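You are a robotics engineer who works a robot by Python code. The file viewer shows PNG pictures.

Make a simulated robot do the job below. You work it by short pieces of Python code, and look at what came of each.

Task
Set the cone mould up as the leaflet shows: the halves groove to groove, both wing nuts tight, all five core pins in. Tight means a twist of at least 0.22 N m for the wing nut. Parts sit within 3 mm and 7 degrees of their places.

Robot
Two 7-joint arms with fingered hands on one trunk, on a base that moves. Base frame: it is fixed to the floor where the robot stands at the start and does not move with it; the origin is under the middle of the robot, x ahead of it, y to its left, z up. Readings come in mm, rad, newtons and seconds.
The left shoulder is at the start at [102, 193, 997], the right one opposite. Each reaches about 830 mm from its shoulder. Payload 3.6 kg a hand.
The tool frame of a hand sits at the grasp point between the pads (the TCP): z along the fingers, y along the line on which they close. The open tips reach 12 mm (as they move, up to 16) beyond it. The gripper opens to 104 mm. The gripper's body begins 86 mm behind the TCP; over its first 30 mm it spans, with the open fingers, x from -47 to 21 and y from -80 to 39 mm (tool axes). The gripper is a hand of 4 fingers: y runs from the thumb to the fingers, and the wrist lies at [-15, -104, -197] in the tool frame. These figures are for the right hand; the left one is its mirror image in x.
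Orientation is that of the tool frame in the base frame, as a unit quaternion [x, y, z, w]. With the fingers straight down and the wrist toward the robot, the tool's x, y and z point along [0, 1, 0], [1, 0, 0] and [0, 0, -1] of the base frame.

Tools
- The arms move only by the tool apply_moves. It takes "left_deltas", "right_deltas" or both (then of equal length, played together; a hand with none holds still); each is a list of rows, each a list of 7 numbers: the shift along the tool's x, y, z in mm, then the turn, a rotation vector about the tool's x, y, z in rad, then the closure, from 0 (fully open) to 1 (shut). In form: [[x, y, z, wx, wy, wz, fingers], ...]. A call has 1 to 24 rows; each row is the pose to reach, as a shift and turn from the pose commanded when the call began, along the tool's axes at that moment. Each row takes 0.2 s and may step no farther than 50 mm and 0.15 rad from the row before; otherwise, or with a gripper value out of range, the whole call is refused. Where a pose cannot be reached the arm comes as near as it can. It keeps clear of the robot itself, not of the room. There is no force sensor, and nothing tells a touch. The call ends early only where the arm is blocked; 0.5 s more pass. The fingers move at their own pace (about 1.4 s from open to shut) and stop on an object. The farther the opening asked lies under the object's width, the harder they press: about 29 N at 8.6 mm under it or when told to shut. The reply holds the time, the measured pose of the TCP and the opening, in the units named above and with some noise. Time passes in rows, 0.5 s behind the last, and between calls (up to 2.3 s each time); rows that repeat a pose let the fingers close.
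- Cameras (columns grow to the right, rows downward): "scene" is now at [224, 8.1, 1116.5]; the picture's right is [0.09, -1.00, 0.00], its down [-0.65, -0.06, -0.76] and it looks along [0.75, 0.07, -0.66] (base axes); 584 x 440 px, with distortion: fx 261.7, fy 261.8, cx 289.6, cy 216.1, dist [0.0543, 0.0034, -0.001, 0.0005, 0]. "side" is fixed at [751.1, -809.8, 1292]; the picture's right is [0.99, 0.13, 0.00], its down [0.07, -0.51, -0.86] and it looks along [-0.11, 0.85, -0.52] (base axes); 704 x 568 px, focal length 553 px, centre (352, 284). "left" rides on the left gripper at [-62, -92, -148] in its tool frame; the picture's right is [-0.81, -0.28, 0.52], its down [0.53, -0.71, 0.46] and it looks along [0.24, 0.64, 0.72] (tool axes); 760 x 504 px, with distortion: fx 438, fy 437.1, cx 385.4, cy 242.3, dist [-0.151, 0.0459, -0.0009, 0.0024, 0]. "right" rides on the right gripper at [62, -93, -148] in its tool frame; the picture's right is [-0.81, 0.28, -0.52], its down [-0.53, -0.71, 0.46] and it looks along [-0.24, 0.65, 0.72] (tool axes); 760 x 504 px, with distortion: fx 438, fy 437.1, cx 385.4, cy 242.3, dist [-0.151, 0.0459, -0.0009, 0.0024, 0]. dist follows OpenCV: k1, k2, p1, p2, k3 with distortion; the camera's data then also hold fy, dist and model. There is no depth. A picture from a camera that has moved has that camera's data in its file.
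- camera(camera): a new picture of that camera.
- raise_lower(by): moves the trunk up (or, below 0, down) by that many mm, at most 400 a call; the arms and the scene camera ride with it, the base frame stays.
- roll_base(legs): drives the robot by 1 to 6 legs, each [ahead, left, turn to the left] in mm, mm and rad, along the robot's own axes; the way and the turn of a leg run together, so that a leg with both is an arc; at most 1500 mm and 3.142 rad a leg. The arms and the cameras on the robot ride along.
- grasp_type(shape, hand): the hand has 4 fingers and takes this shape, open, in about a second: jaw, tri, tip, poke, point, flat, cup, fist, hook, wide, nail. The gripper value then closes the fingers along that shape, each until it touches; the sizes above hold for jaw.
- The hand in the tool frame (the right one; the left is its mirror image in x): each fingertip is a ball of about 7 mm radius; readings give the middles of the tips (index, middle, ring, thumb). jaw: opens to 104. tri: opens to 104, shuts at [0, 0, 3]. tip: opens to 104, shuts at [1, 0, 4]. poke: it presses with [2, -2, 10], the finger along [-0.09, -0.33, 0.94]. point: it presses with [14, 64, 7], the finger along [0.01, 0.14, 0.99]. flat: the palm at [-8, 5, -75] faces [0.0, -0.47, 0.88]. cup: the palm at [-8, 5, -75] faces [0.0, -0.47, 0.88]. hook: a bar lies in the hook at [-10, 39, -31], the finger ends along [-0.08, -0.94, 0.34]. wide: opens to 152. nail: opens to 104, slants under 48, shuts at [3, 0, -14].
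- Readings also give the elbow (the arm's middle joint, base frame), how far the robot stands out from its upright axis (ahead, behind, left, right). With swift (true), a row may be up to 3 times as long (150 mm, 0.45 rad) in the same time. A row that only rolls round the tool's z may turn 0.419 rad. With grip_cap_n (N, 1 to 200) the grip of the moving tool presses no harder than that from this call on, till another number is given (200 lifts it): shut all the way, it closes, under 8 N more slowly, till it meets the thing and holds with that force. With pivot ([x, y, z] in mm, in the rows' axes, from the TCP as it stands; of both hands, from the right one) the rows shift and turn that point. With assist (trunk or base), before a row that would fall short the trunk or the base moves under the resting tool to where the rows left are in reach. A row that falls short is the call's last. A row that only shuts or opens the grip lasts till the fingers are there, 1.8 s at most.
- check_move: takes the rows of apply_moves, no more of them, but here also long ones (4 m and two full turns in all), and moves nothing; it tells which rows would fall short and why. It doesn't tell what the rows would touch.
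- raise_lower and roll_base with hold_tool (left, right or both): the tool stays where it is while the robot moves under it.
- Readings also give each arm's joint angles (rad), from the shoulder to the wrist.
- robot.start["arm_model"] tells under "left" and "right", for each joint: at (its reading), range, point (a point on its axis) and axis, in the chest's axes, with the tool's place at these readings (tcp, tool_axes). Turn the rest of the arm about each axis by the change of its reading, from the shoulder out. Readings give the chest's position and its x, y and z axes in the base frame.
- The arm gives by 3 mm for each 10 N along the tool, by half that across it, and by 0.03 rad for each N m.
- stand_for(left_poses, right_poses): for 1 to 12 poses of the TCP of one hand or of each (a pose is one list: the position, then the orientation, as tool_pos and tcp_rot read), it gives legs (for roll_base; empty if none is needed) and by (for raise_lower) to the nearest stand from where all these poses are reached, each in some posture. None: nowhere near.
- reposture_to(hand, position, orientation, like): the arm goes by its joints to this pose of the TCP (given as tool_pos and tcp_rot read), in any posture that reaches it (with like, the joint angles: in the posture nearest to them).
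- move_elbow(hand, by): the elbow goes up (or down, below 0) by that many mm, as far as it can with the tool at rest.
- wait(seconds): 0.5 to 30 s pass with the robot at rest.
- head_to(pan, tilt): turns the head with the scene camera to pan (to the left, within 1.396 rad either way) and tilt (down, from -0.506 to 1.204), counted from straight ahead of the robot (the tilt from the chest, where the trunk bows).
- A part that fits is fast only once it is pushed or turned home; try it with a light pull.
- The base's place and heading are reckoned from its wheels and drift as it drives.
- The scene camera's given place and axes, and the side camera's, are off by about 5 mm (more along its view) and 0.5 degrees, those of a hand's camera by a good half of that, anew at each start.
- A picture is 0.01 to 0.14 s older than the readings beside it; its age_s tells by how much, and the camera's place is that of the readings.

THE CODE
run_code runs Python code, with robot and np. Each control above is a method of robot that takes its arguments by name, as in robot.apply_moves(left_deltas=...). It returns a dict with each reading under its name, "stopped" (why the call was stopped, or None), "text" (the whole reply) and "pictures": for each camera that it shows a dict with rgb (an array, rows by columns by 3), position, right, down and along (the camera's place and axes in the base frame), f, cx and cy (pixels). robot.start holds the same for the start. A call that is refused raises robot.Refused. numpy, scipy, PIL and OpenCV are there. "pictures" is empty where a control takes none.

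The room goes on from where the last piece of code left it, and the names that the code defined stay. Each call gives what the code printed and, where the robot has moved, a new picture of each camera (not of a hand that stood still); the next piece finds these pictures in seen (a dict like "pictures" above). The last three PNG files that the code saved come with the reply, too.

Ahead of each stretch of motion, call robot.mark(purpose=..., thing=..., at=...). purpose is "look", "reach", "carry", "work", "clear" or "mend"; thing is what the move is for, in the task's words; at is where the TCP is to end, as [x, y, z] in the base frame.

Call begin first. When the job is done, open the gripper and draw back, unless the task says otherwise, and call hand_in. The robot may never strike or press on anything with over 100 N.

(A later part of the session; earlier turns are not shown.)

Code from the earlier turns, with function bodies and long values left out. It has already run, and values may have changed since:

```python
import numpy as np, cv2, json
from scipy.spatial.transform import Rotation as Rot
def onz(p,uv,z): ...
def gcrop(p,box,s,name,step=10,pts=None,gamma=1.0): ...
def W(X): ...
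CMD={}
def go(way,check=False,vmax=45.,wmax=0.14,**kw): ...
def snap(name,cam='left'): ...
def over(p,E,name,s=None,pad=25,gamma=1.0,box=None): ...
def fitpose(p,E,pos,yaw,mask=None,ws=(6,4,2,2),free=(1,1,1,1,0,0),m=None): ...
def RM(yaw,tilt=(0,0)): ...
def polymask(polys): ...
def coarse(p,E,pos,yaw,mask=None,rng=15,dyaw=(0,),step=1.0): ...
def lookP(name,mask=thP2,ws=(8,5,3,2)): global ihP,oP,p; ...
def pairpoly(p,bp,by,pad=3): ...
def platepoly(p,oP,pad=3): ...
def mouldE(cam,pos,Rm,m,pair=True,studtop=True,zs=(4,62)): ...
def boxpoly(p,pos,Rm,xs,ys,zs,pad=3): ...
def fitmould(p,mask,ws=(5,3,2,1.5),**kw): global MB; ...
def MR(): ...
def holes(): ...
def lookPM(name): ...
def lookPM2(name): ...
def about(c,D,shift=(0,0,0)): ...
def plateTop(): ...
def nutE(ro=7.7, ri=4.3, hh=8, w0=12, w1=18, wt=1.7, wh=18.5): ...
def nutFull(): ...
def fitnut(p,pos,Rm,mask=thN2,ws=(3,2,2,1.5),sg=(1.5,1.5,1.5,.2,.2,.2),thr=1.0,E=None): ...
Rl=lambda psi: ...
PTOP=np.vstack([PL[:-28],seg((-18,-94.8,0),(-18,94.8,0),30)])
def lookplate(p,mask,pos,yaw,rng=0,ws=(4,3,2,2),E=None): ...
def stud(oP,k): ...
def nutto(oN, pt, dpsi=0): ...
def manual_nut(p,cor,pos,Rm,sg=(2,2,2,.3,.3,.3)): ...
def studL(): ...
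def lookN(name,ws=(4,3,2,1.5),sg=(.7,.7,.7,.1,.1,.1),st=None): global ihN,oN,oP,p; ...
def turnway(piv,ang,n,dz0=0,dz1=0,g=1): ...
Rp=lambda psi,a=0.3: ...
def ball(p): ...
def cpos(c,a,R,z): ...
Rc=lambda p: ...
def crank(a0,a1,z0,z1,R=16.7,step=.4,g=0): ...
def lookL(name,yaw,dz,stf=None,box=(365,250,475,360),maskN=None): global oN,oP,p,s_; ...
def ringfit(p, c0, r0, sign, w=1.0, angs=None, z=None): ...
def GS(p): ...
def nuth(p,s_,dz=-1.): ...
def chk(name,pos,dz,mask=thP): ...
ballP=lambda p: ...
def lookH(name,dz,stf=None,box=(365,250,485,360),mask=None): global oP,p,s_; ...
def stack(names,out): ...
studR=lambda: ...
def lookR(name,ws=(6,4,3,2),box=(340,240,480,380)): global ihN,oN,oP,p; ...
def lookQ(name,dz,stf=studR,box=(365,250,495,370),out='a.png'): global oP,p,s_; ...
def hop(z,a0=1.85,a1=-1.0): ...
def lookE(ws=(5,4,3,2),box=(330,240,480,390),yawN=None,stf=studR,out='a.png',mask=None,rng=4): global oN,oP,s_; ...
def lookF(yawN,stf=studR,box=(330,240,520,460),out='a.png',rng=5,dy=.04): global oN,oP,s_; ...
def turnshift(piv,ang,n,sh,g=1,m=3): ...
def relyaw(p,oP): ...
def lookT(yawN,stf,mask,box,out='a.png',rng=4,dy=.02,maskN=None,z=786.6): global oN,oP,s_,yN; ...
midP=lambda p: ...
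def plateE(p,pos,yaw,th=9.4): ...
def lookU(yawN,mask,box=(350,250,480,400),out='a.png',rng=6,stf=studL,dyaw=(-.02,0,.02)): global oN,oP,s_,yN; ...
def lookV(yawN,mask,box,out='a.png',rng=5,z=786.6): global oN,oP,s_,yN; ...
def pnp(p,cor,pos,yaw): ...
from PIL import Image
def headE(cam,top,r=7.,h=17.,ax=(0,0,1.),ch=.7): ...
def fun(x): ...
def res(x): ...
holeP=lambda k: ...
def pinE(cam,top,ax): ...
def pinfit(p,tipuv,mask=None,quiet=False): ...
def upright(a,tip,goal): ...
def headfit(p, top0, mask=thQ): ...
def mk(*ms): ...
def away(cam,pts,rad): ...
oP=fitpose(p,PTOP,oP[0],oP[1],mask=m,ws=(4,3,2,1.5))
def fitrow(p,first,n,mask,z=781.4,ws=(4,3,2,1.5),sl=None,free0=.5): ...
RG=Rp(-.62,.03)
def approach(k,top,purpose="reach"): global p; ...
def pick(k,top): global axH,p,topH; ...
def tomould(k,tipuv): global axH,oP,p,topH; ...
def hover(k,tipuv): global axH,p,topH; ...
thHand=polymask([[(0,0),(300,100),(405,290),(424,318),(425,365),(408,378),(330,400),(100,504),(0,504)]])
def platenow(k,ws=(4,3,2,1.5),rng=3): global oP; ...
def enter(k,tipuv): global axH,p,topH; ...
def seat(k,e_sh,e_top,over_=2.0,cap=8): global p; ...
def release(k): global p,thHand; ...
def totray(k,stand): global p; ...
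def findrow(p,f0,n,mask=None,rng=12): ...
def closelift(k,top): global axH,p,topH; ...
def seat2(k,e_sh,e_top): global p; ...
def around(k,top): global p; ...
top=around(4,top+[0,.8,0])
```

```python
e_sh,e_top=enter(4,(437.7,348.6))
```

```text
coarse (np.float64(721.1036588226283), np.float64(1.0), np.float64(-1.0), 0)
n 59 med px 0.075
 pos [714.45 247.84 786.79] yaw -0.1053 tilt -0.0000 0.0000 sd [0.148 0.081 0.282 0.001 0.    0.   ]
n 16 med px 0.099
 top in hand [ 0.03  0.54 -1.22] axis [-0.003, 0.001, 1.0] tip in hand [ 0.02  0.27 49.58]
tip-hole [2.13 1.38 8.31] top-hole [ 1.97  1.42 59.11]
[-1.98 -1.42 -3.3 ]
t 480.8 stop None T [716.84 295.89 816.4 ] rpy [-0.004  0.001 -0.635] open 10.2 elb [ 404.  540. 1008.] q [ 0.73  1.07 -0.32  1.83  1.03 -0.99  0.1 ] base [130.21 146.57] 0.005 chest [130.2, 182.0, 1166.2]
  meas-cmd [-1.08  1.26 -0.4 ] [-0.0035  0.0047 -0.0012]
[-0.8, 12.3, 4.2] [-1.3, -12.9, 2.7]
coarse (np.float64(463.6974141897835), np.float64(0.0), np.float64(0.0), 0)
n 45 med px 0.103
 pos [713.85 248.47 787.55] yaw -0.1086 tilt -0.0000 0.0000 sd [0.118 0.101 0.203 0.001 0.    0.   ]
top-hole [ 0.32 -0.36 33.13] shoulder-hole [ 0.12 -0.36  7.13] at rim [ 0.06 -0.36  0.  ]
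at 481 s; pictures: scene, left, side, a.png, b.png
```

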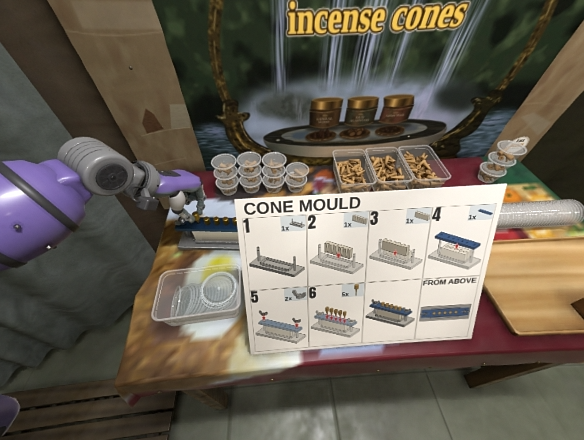

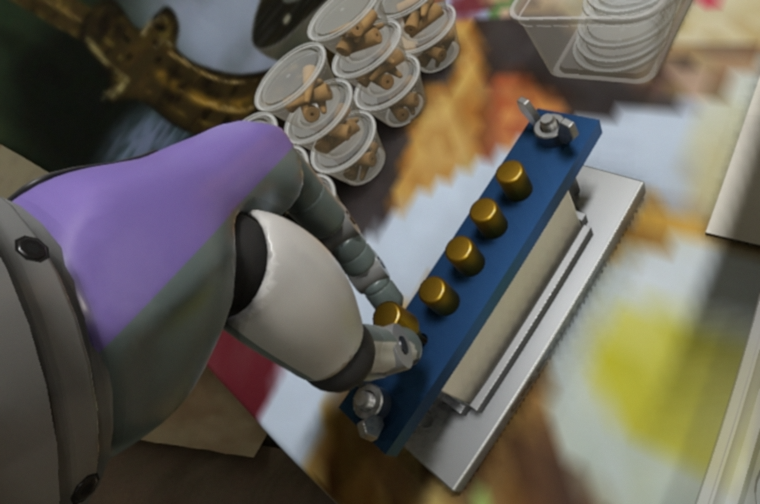

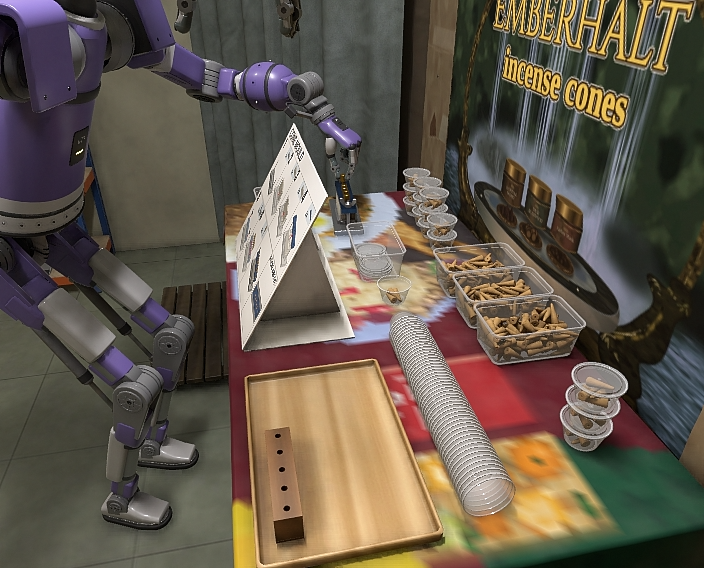

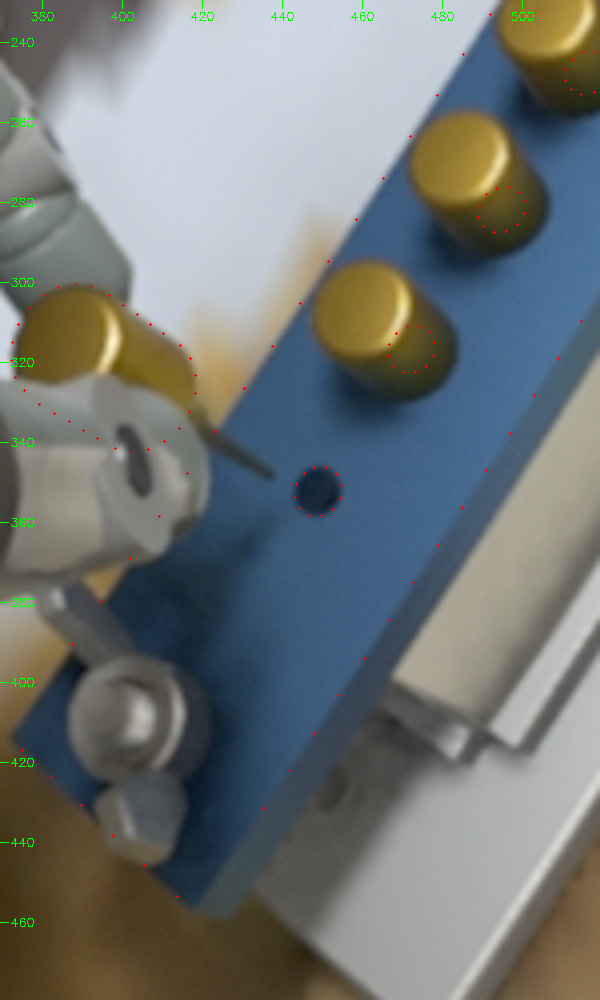

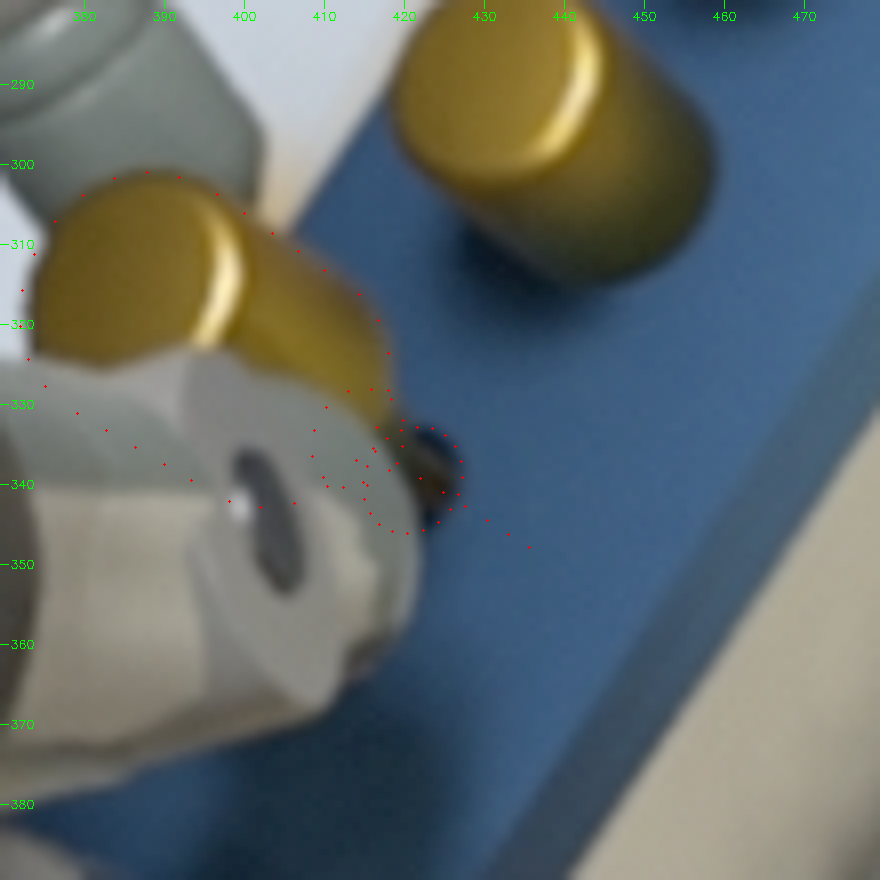

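```python
seat2(4,e_sh,e_top)
```

```text
t 482.1 stop None T [717.18 295.03 798.2 ] rpy [-0.004 -0.002 -0.634] open 10.2 elb [ 408.  537. 1001.] q [ 0.71  1.05 -0.34  1.81  1.01 -0.95  0.08] base [130.24 146.66] 0.005 chest [130.2, 182.0, 1166.2]
  meas-cmd [-0.63  0.05 -0.4 ] [-0.0049  0.0022 -0.    ]
[-0.8, 12.3, 4.2] [0.0, -12.1, 2.9]
coarse (np.float64(337.9586980746923), np.float64(-1.0), np.float64(0.0), 0)
n 40 med px 0.135
 pos [713.02 248.94 786.72] yaw -0.1048 tilt 0.0000 0.0000 sd [0.117 0.103 0.182 0.001 0.    0.   ]
top-hole by hand [ 0.83 -1.24 14.85]
n 16 med px 0.273
 head offset [-0.04 -0.42 -0.72  0.    0.01] sd [0.24 0.11 0.35 0.01 0.01]
t 483.4 stop None T [717.54 295.76 832.9 ] rpy [-0.004 -0.002 -0.634] open 31.2 elb [ 412.  543. 1016.] q [ 0.74  1.1  -0.31  1.86  1.05 -1.02  0.11] base [130.21 146.57] 0.005 chest [130.1, 181.9, 1166.2]
  meas-cmd [-0.27  0.77  0.3 ] [-0.0049  0.0022 -0.    ]
coarse (np.float64(541.7687364980277), np.float64(1.0), np.float64(-1.0), 0)
n 48 med px 0.066
 pos [714.   248.82 786.61] yaw -0.1071 tilt -0.0000 0.0000 sd [0.157 0.14  0.279 0.001 0.    0.   ]
n 29 med px 0.242
 head offset [-0.07 -0.2   0.28 -0.    0.  ] sd [0.18 0.17 0.34 0.01 0.01]
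n 28 med px 0.198
 head offset [ 0.43  0.45  0.32 -0.01 -0.  ] sd [0.2  0.15 0.36 0.01 0.01]
n 29 med px 0.151
 head offset [ 0.11  0.1   0.17 -0.    0.  ] sd [0.22 0.12 0.38 0.01 0.01]
n 27 med px 0.171
 head offset [ 0.11  0.46  0.1   0.   -0.  ] sd [0.23 0.1  0.41 0.01 0.01]
n 22 med px 0.176
 head offset [ 0.15 -0.03  0.17 -0.01  0.  ] sd [0.24 0.1  0.41 0.01 0.01]
at 483 s; pictures: scene, left, side, b.png, a.png
```

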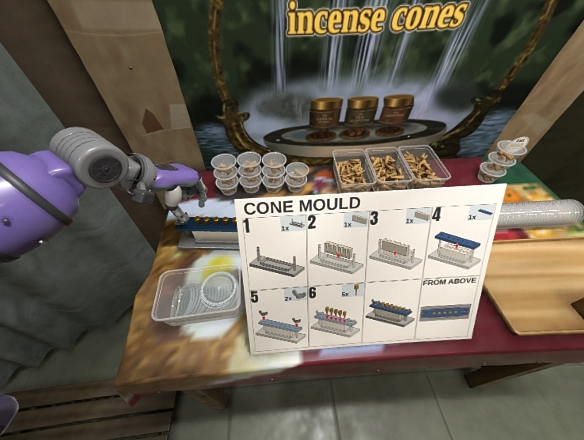

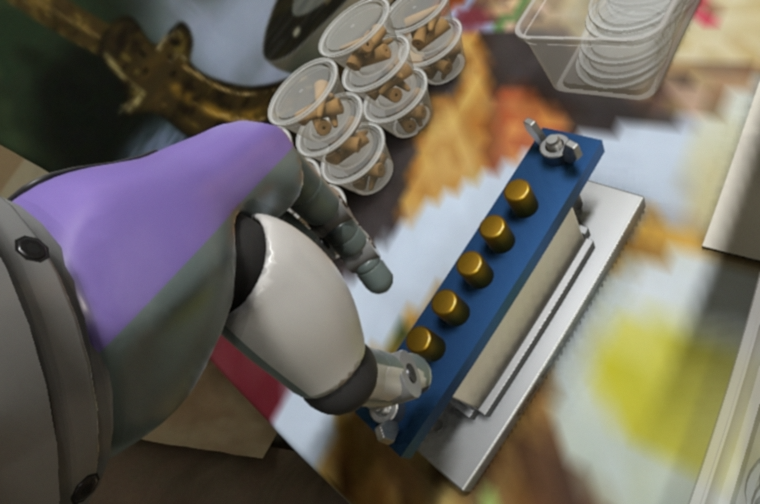

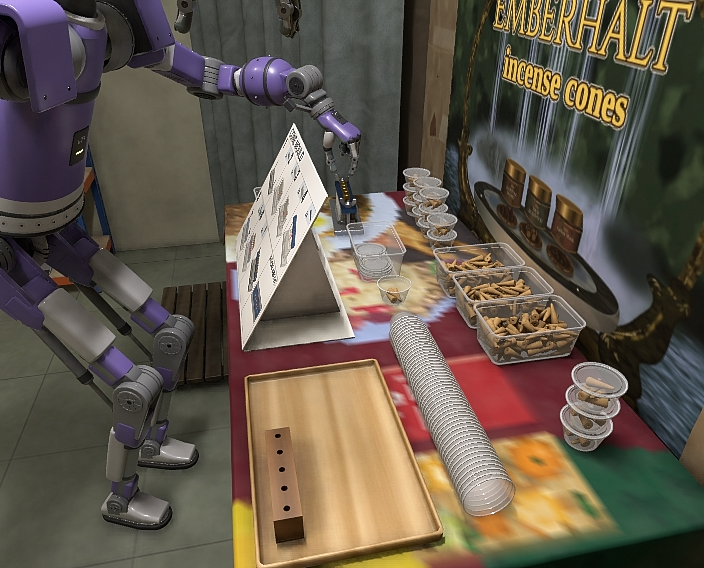

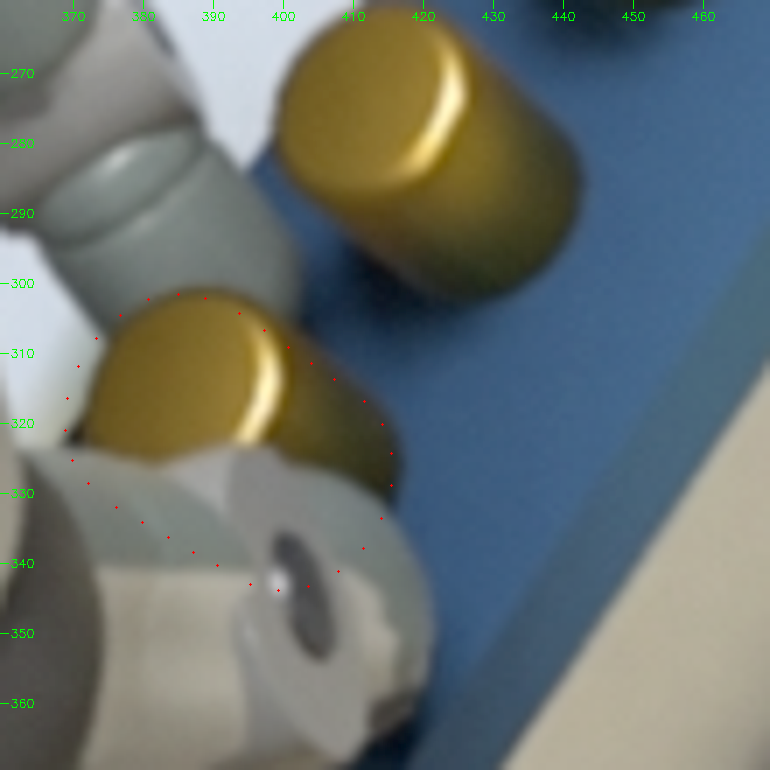

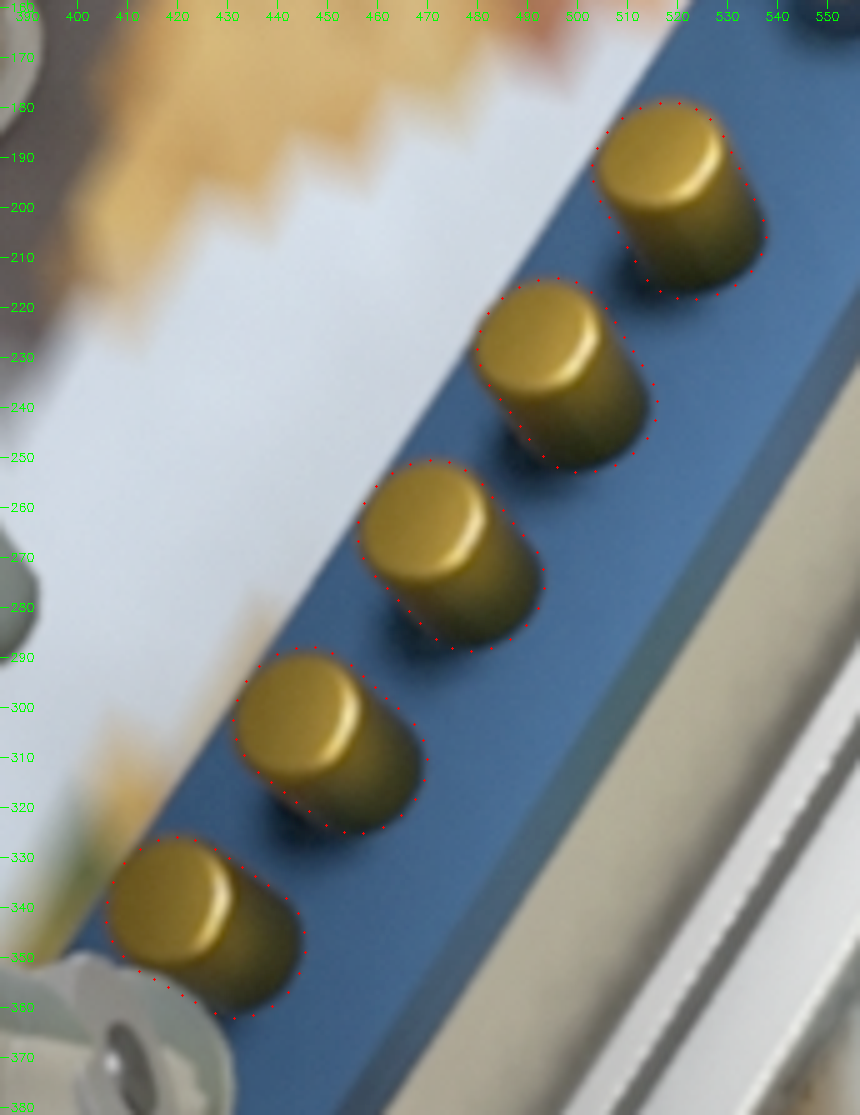

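```python
way=[(CMD['p']+[0,0,40],RG,.55,1),(np.array([690,315,950.]),RG,.2,3),(np.array([665,325,1000.]),RG,0,3)]
go(way,check=True)
robot.mark(purpose="clear",thing="cone mould",at=list(W(way[-1][0])))
r=go(way)
p=snap('z0');Image.fromarray(p['rgb']).save('z0.png')
m=polymask([[(0,0),(300,100),(375,230),(380,350),(470,470),(450,504),(0,504)]])
keep=thHand;thHand=m;platenow(5,rng=5);thHand=keep
Es=[oP[3][0][1]]
for nm,st,y0 in (('left',studL(),-2.23),('right',studR(),-1.955)):
    o=fitnut(p,st+[0,0,-12.8],RM(y0),mask=m,ws=(3,2,1.5),sg=(.5,.5,.5,.01,.01,.2));Es.append(o[2])
    print(nm,'nut yaw - plate yaw %.3f'%(Rot.from_matrix(o[1]).as_euler('zxy')[0]-oP[1]),o[0]-st)
over(p,np.vstack(Es),'a.png',pad=35,gamma=.8)
c=snap('z0c','scene');gcrop(c,(140,190,260,280),9,'b.png',step=20,gamma=.8)
```

```text
7 every row is in reach
left fingertips at the last pose, as now bent (base frame): [[542.0, 519.0, 996.0], [519.0, 534.0, 1053.0], [521.0, 552.0, 1059.0], [495.0, 533.0, 998.0]]
t 485.3 stop None T [ 664.69  326.4  1000.5 ] rpy [ 0.004  0.032 -0.621] open 99.3 elb [ 393.  587. 1119.] q [ 0.56  1.42  0.19  2.12  1.42 -1.26  0.25] base [130.21 146.57] 0.005 chest [130.4, 181.5, 1168.6]
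  meas-cmd [-0.31  1.4   0.5 ] [ 0.0044 -0.0007 -0.0015]
coarse (np.float64(337.89308352211816), np.float64(-4.0), np.float64(4.0), 0)
n 25 med px 0.05
 pos [709.21 254.96 786.44] yaw -0.1041 tilt -0.0000 -0.0000 sd [ 7.426  1.399 18.52   0.002  0.     0.   ]
n 52 med px 0.487
 nut [718.36 335.66 788.13] zxy [-2.37   0.002  0.005] sd [0.24 0.1  0.45 0.01 0.01 0.01] in grasp [ 42.05  42.74 212.46]
left nut yaw - plate yaw -2.266 [  0.77   0.71 -12.41]
n 56 med px 0.495
 nut [700.77 174.92 788.46] zxy [-1.919  0.002  0.005] sd [0.21 0.2  0.44 0.01 0.01 0.01] in grasp [-98.88 121.96 209.03]
right nut yaw - plate yaw -1.815 [  0.58  -1.01 -12.08]
at 485 s; pictures: scene, left, side, z0.png, a.png, b.png
```

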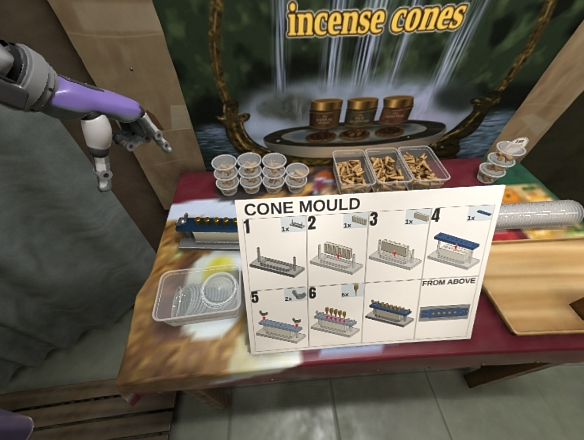

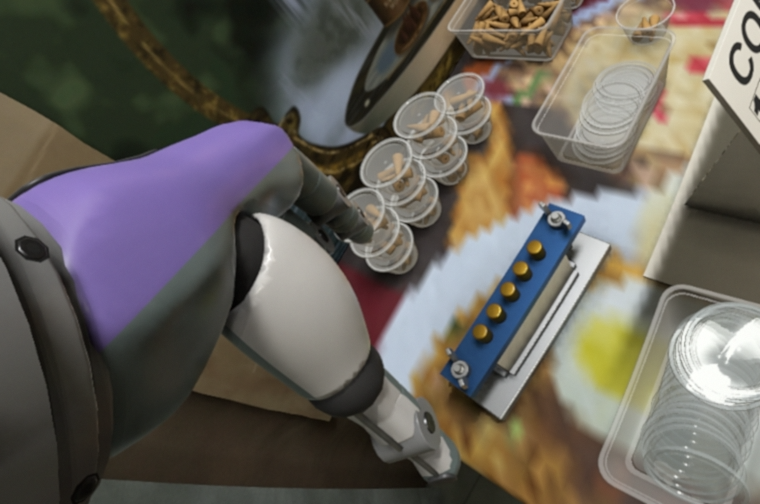

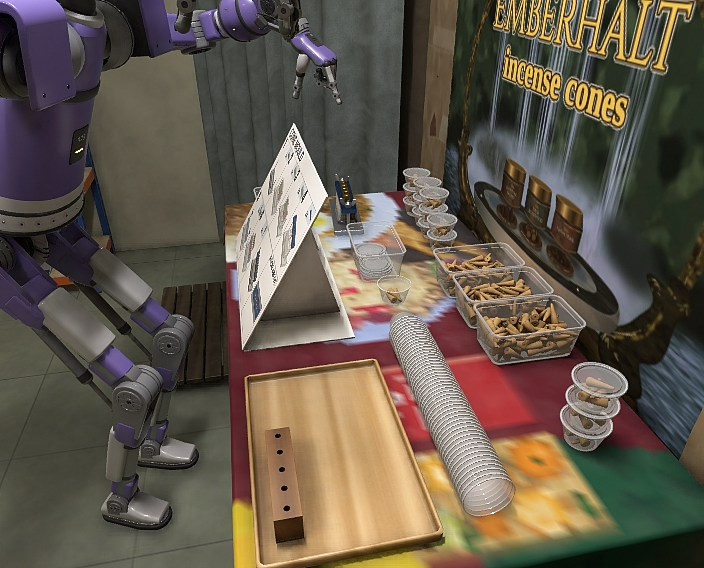

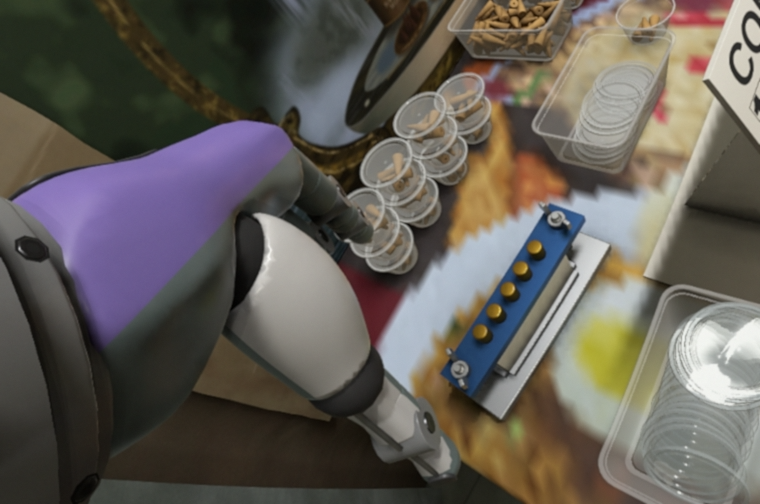

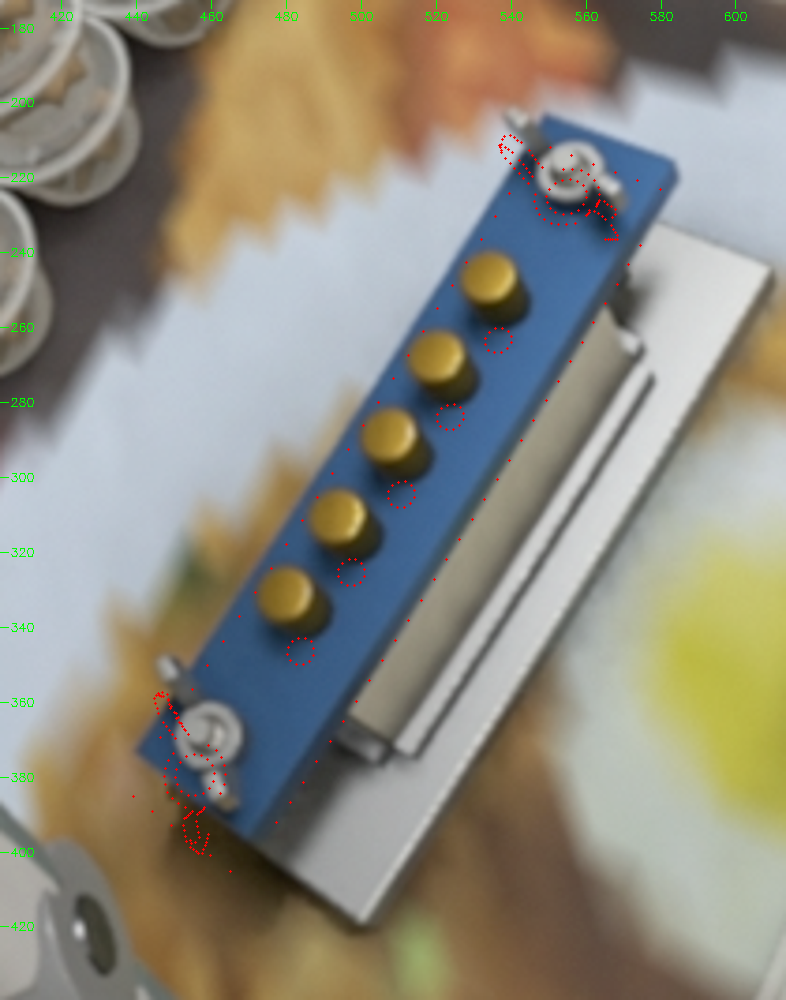

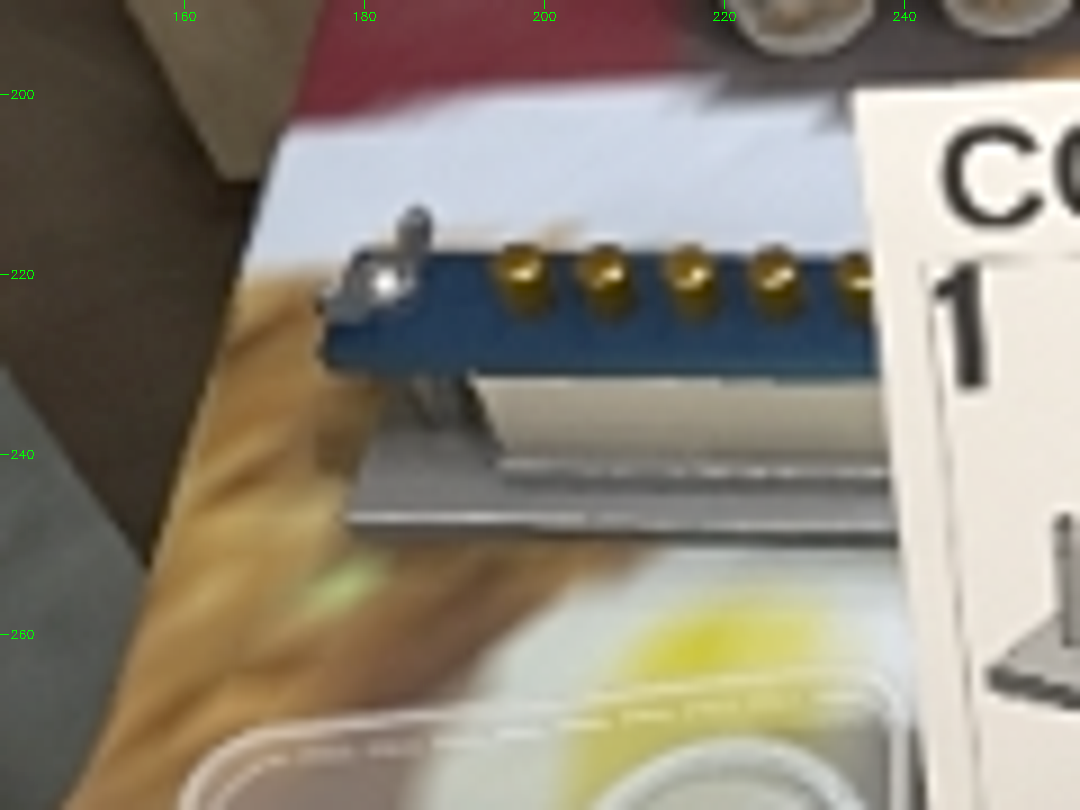

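```python
pos0=np.array([714.,248.8,786.6])
m2=mk(m,away(p,[pos0+RM(-.106)@np.array([0,22*j,9]) for j in range(-2,3)],10))
pos,yaw=coarse(p,PTOP,pos0,-.106,m2,rng=2,dyaw=(0,))
oP=fitpose(p,PTOP,pos,yaw,mask=m2,ws=(2,1.5,1.5),free=(1,1,0,1,0,0))
Es=[oP[3][0][1]]
for nm,st,y0 in (('left',studL(),-2.23),('right',studR(),-1.955)):
    o=fitnut(p,st+[0,0,-12.8],RM(y0),mask=m,ws=(2,1.5,1.5),sg=(.5,.5,.5,.01,.01,.2));Es.append(o[2])
    print(nm,'nut yaw - plate yaw %.3f'%(Rot.from_matrix(o[1]).as_euler('zxy')[0]-oP[1]),o[0]-st)
over(p,np.vstack(Es),'a.png',pad=25,gamma=.8)
s=snap('z0s','side');s0=robot.start['pictures']['side']['rgb']
Image.fromarray(np.hstack([s0[100:,200:640],s['rgb'][100:,200:640]])).resize((1760,936),Image.LANCZOS).save('b.png')
print(onz(s,(288.2,439.5),764.5),onz(s,(277.8,436.5),764.5),onz(s,(301.8,504.5),781.4),onz(s,(286.3,508.5),764.5))
```

```text
coarse (np.float64(1073.5197902358082), np.float64(-2.0), np.float64(2.0), 0)
n 72 med px 0.102
 pos [712.16 250.5  786.6 ] yaw -0.1064 tilt 0.0000 0.0000 sd [0.057 0.176 0.001 0.001 0.    0.   ]
n 70 med px 0.479
 nut [721.61 329.08 788.39] zxy [-2.223  0.001  0.004] sd [0.23 0.09 0.45 0.01 0.01 0.01] in grasp [ 38.6   49.2  211.98]
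left nut yaw - plate yaw -2.117 [  0.88  -1.38 -12.31]
n 55 med px 0.642
 nut [703.23 171.19 788.19] zxy [-2.001  0.011  0.009] sd [0.22 0.21 0.43 0.01 0.01 0.01] in grasp [-100.48  126.14  209.16]
right nut yaw - plate yaw -1.895 [  0.26  -0.29 -12.51]
[ 463.45 -510.33  764.5 ] [ 451.07 -502.65  764.5 ] [ 467.39 -621.71  781.4 ] [ 450.82 -610.46  764.5 ]
at 485 s; pictures: a.png, b.png
```

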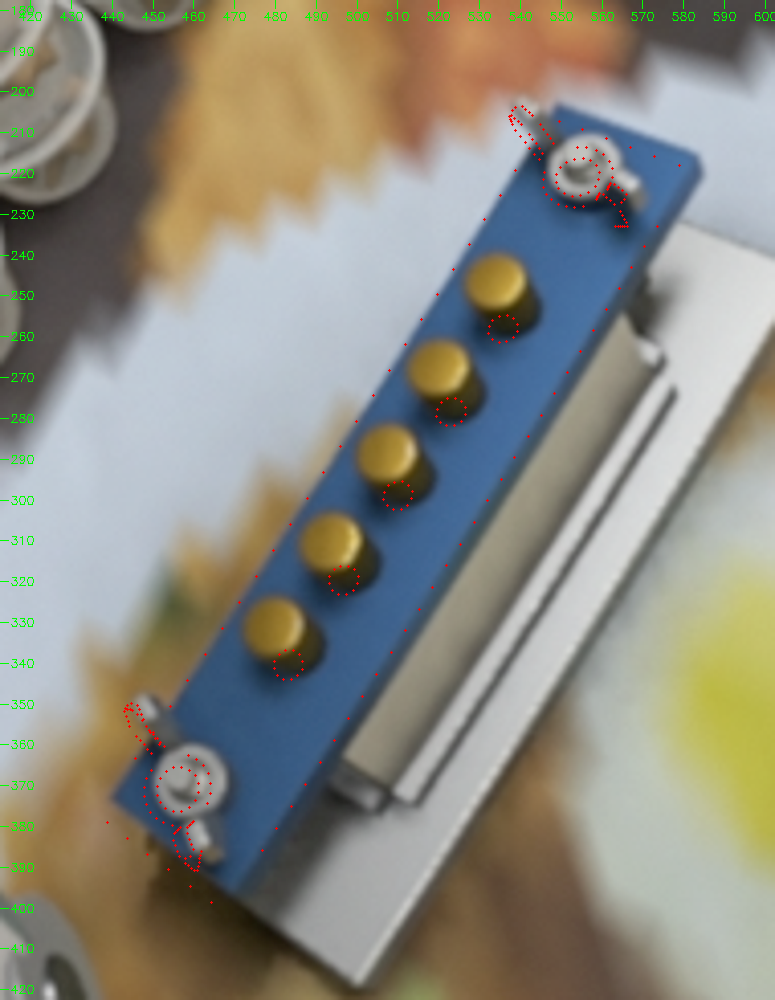

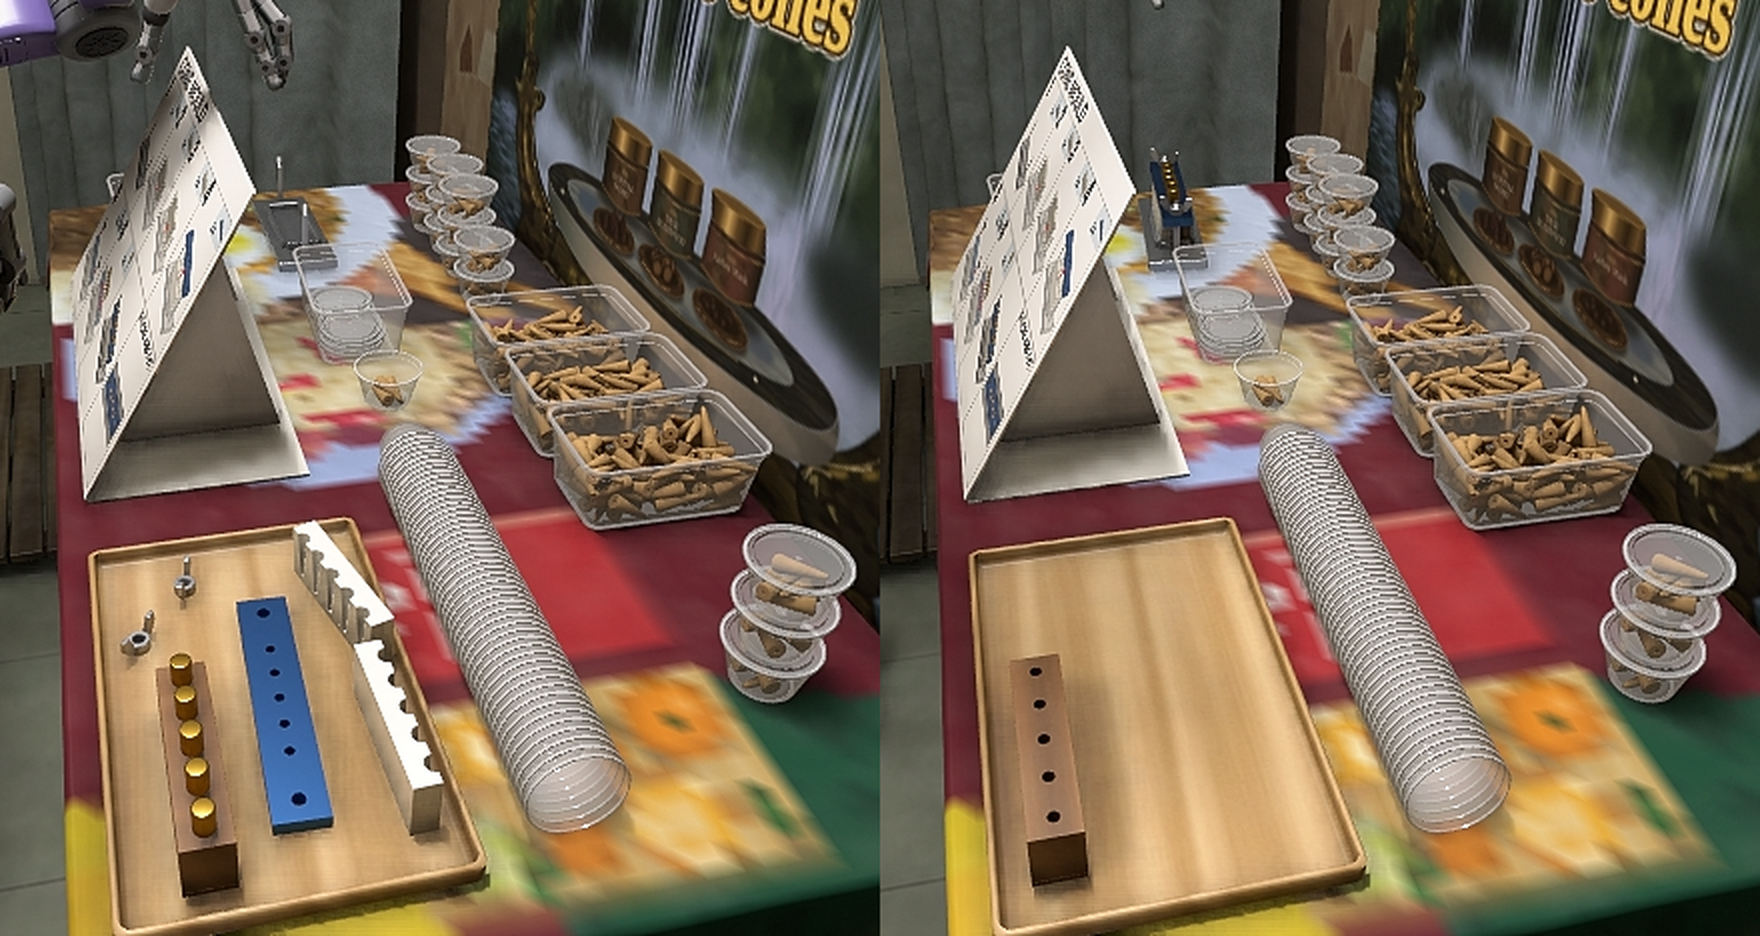

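```python
A,B=onz(p,(459.0,368.8),800.7),onz(p,(555.2,216.8),800.7);yp=np.arctan2(*(A-B)[1::-1])-np.pi/2;print('plate yaw',yp,np.linalg.norm(A-B))
for nm,a,b,ref in (('left',(461.3,382.0),(448.6,351.5),-2.12),('right',(566.3,222.3),(541.5,204.5),-1.85)):
    A,B=onz(p,a,806),onz(p,b,806);print(nm,'%.2f'%(np.arctan2(*(B-A)[1::-1])-np.pi/2-yp),'when tightened',ref,'span %.1f'%np.linalg.norm(B-A))
gcrop(p,(430,190,600,410),4.5,'a.png',step=10,gamma=.8)
```

```text
plate yaw -0.1013647162377933 158.1239465423113
left -2.10 when tightened -2.12 span 29.1
right -1.83 when tightened -1.85 span 30.1
at 485 s; pictures: a.png
```

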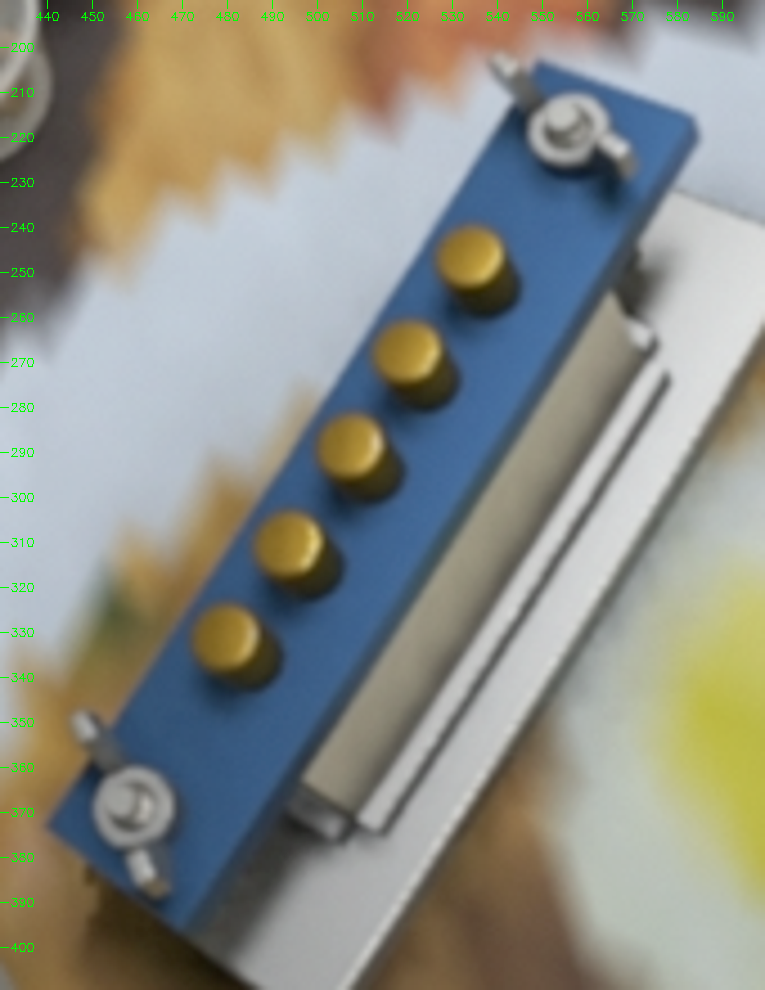

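Request:
hand_in()

```text
Handed in.
```

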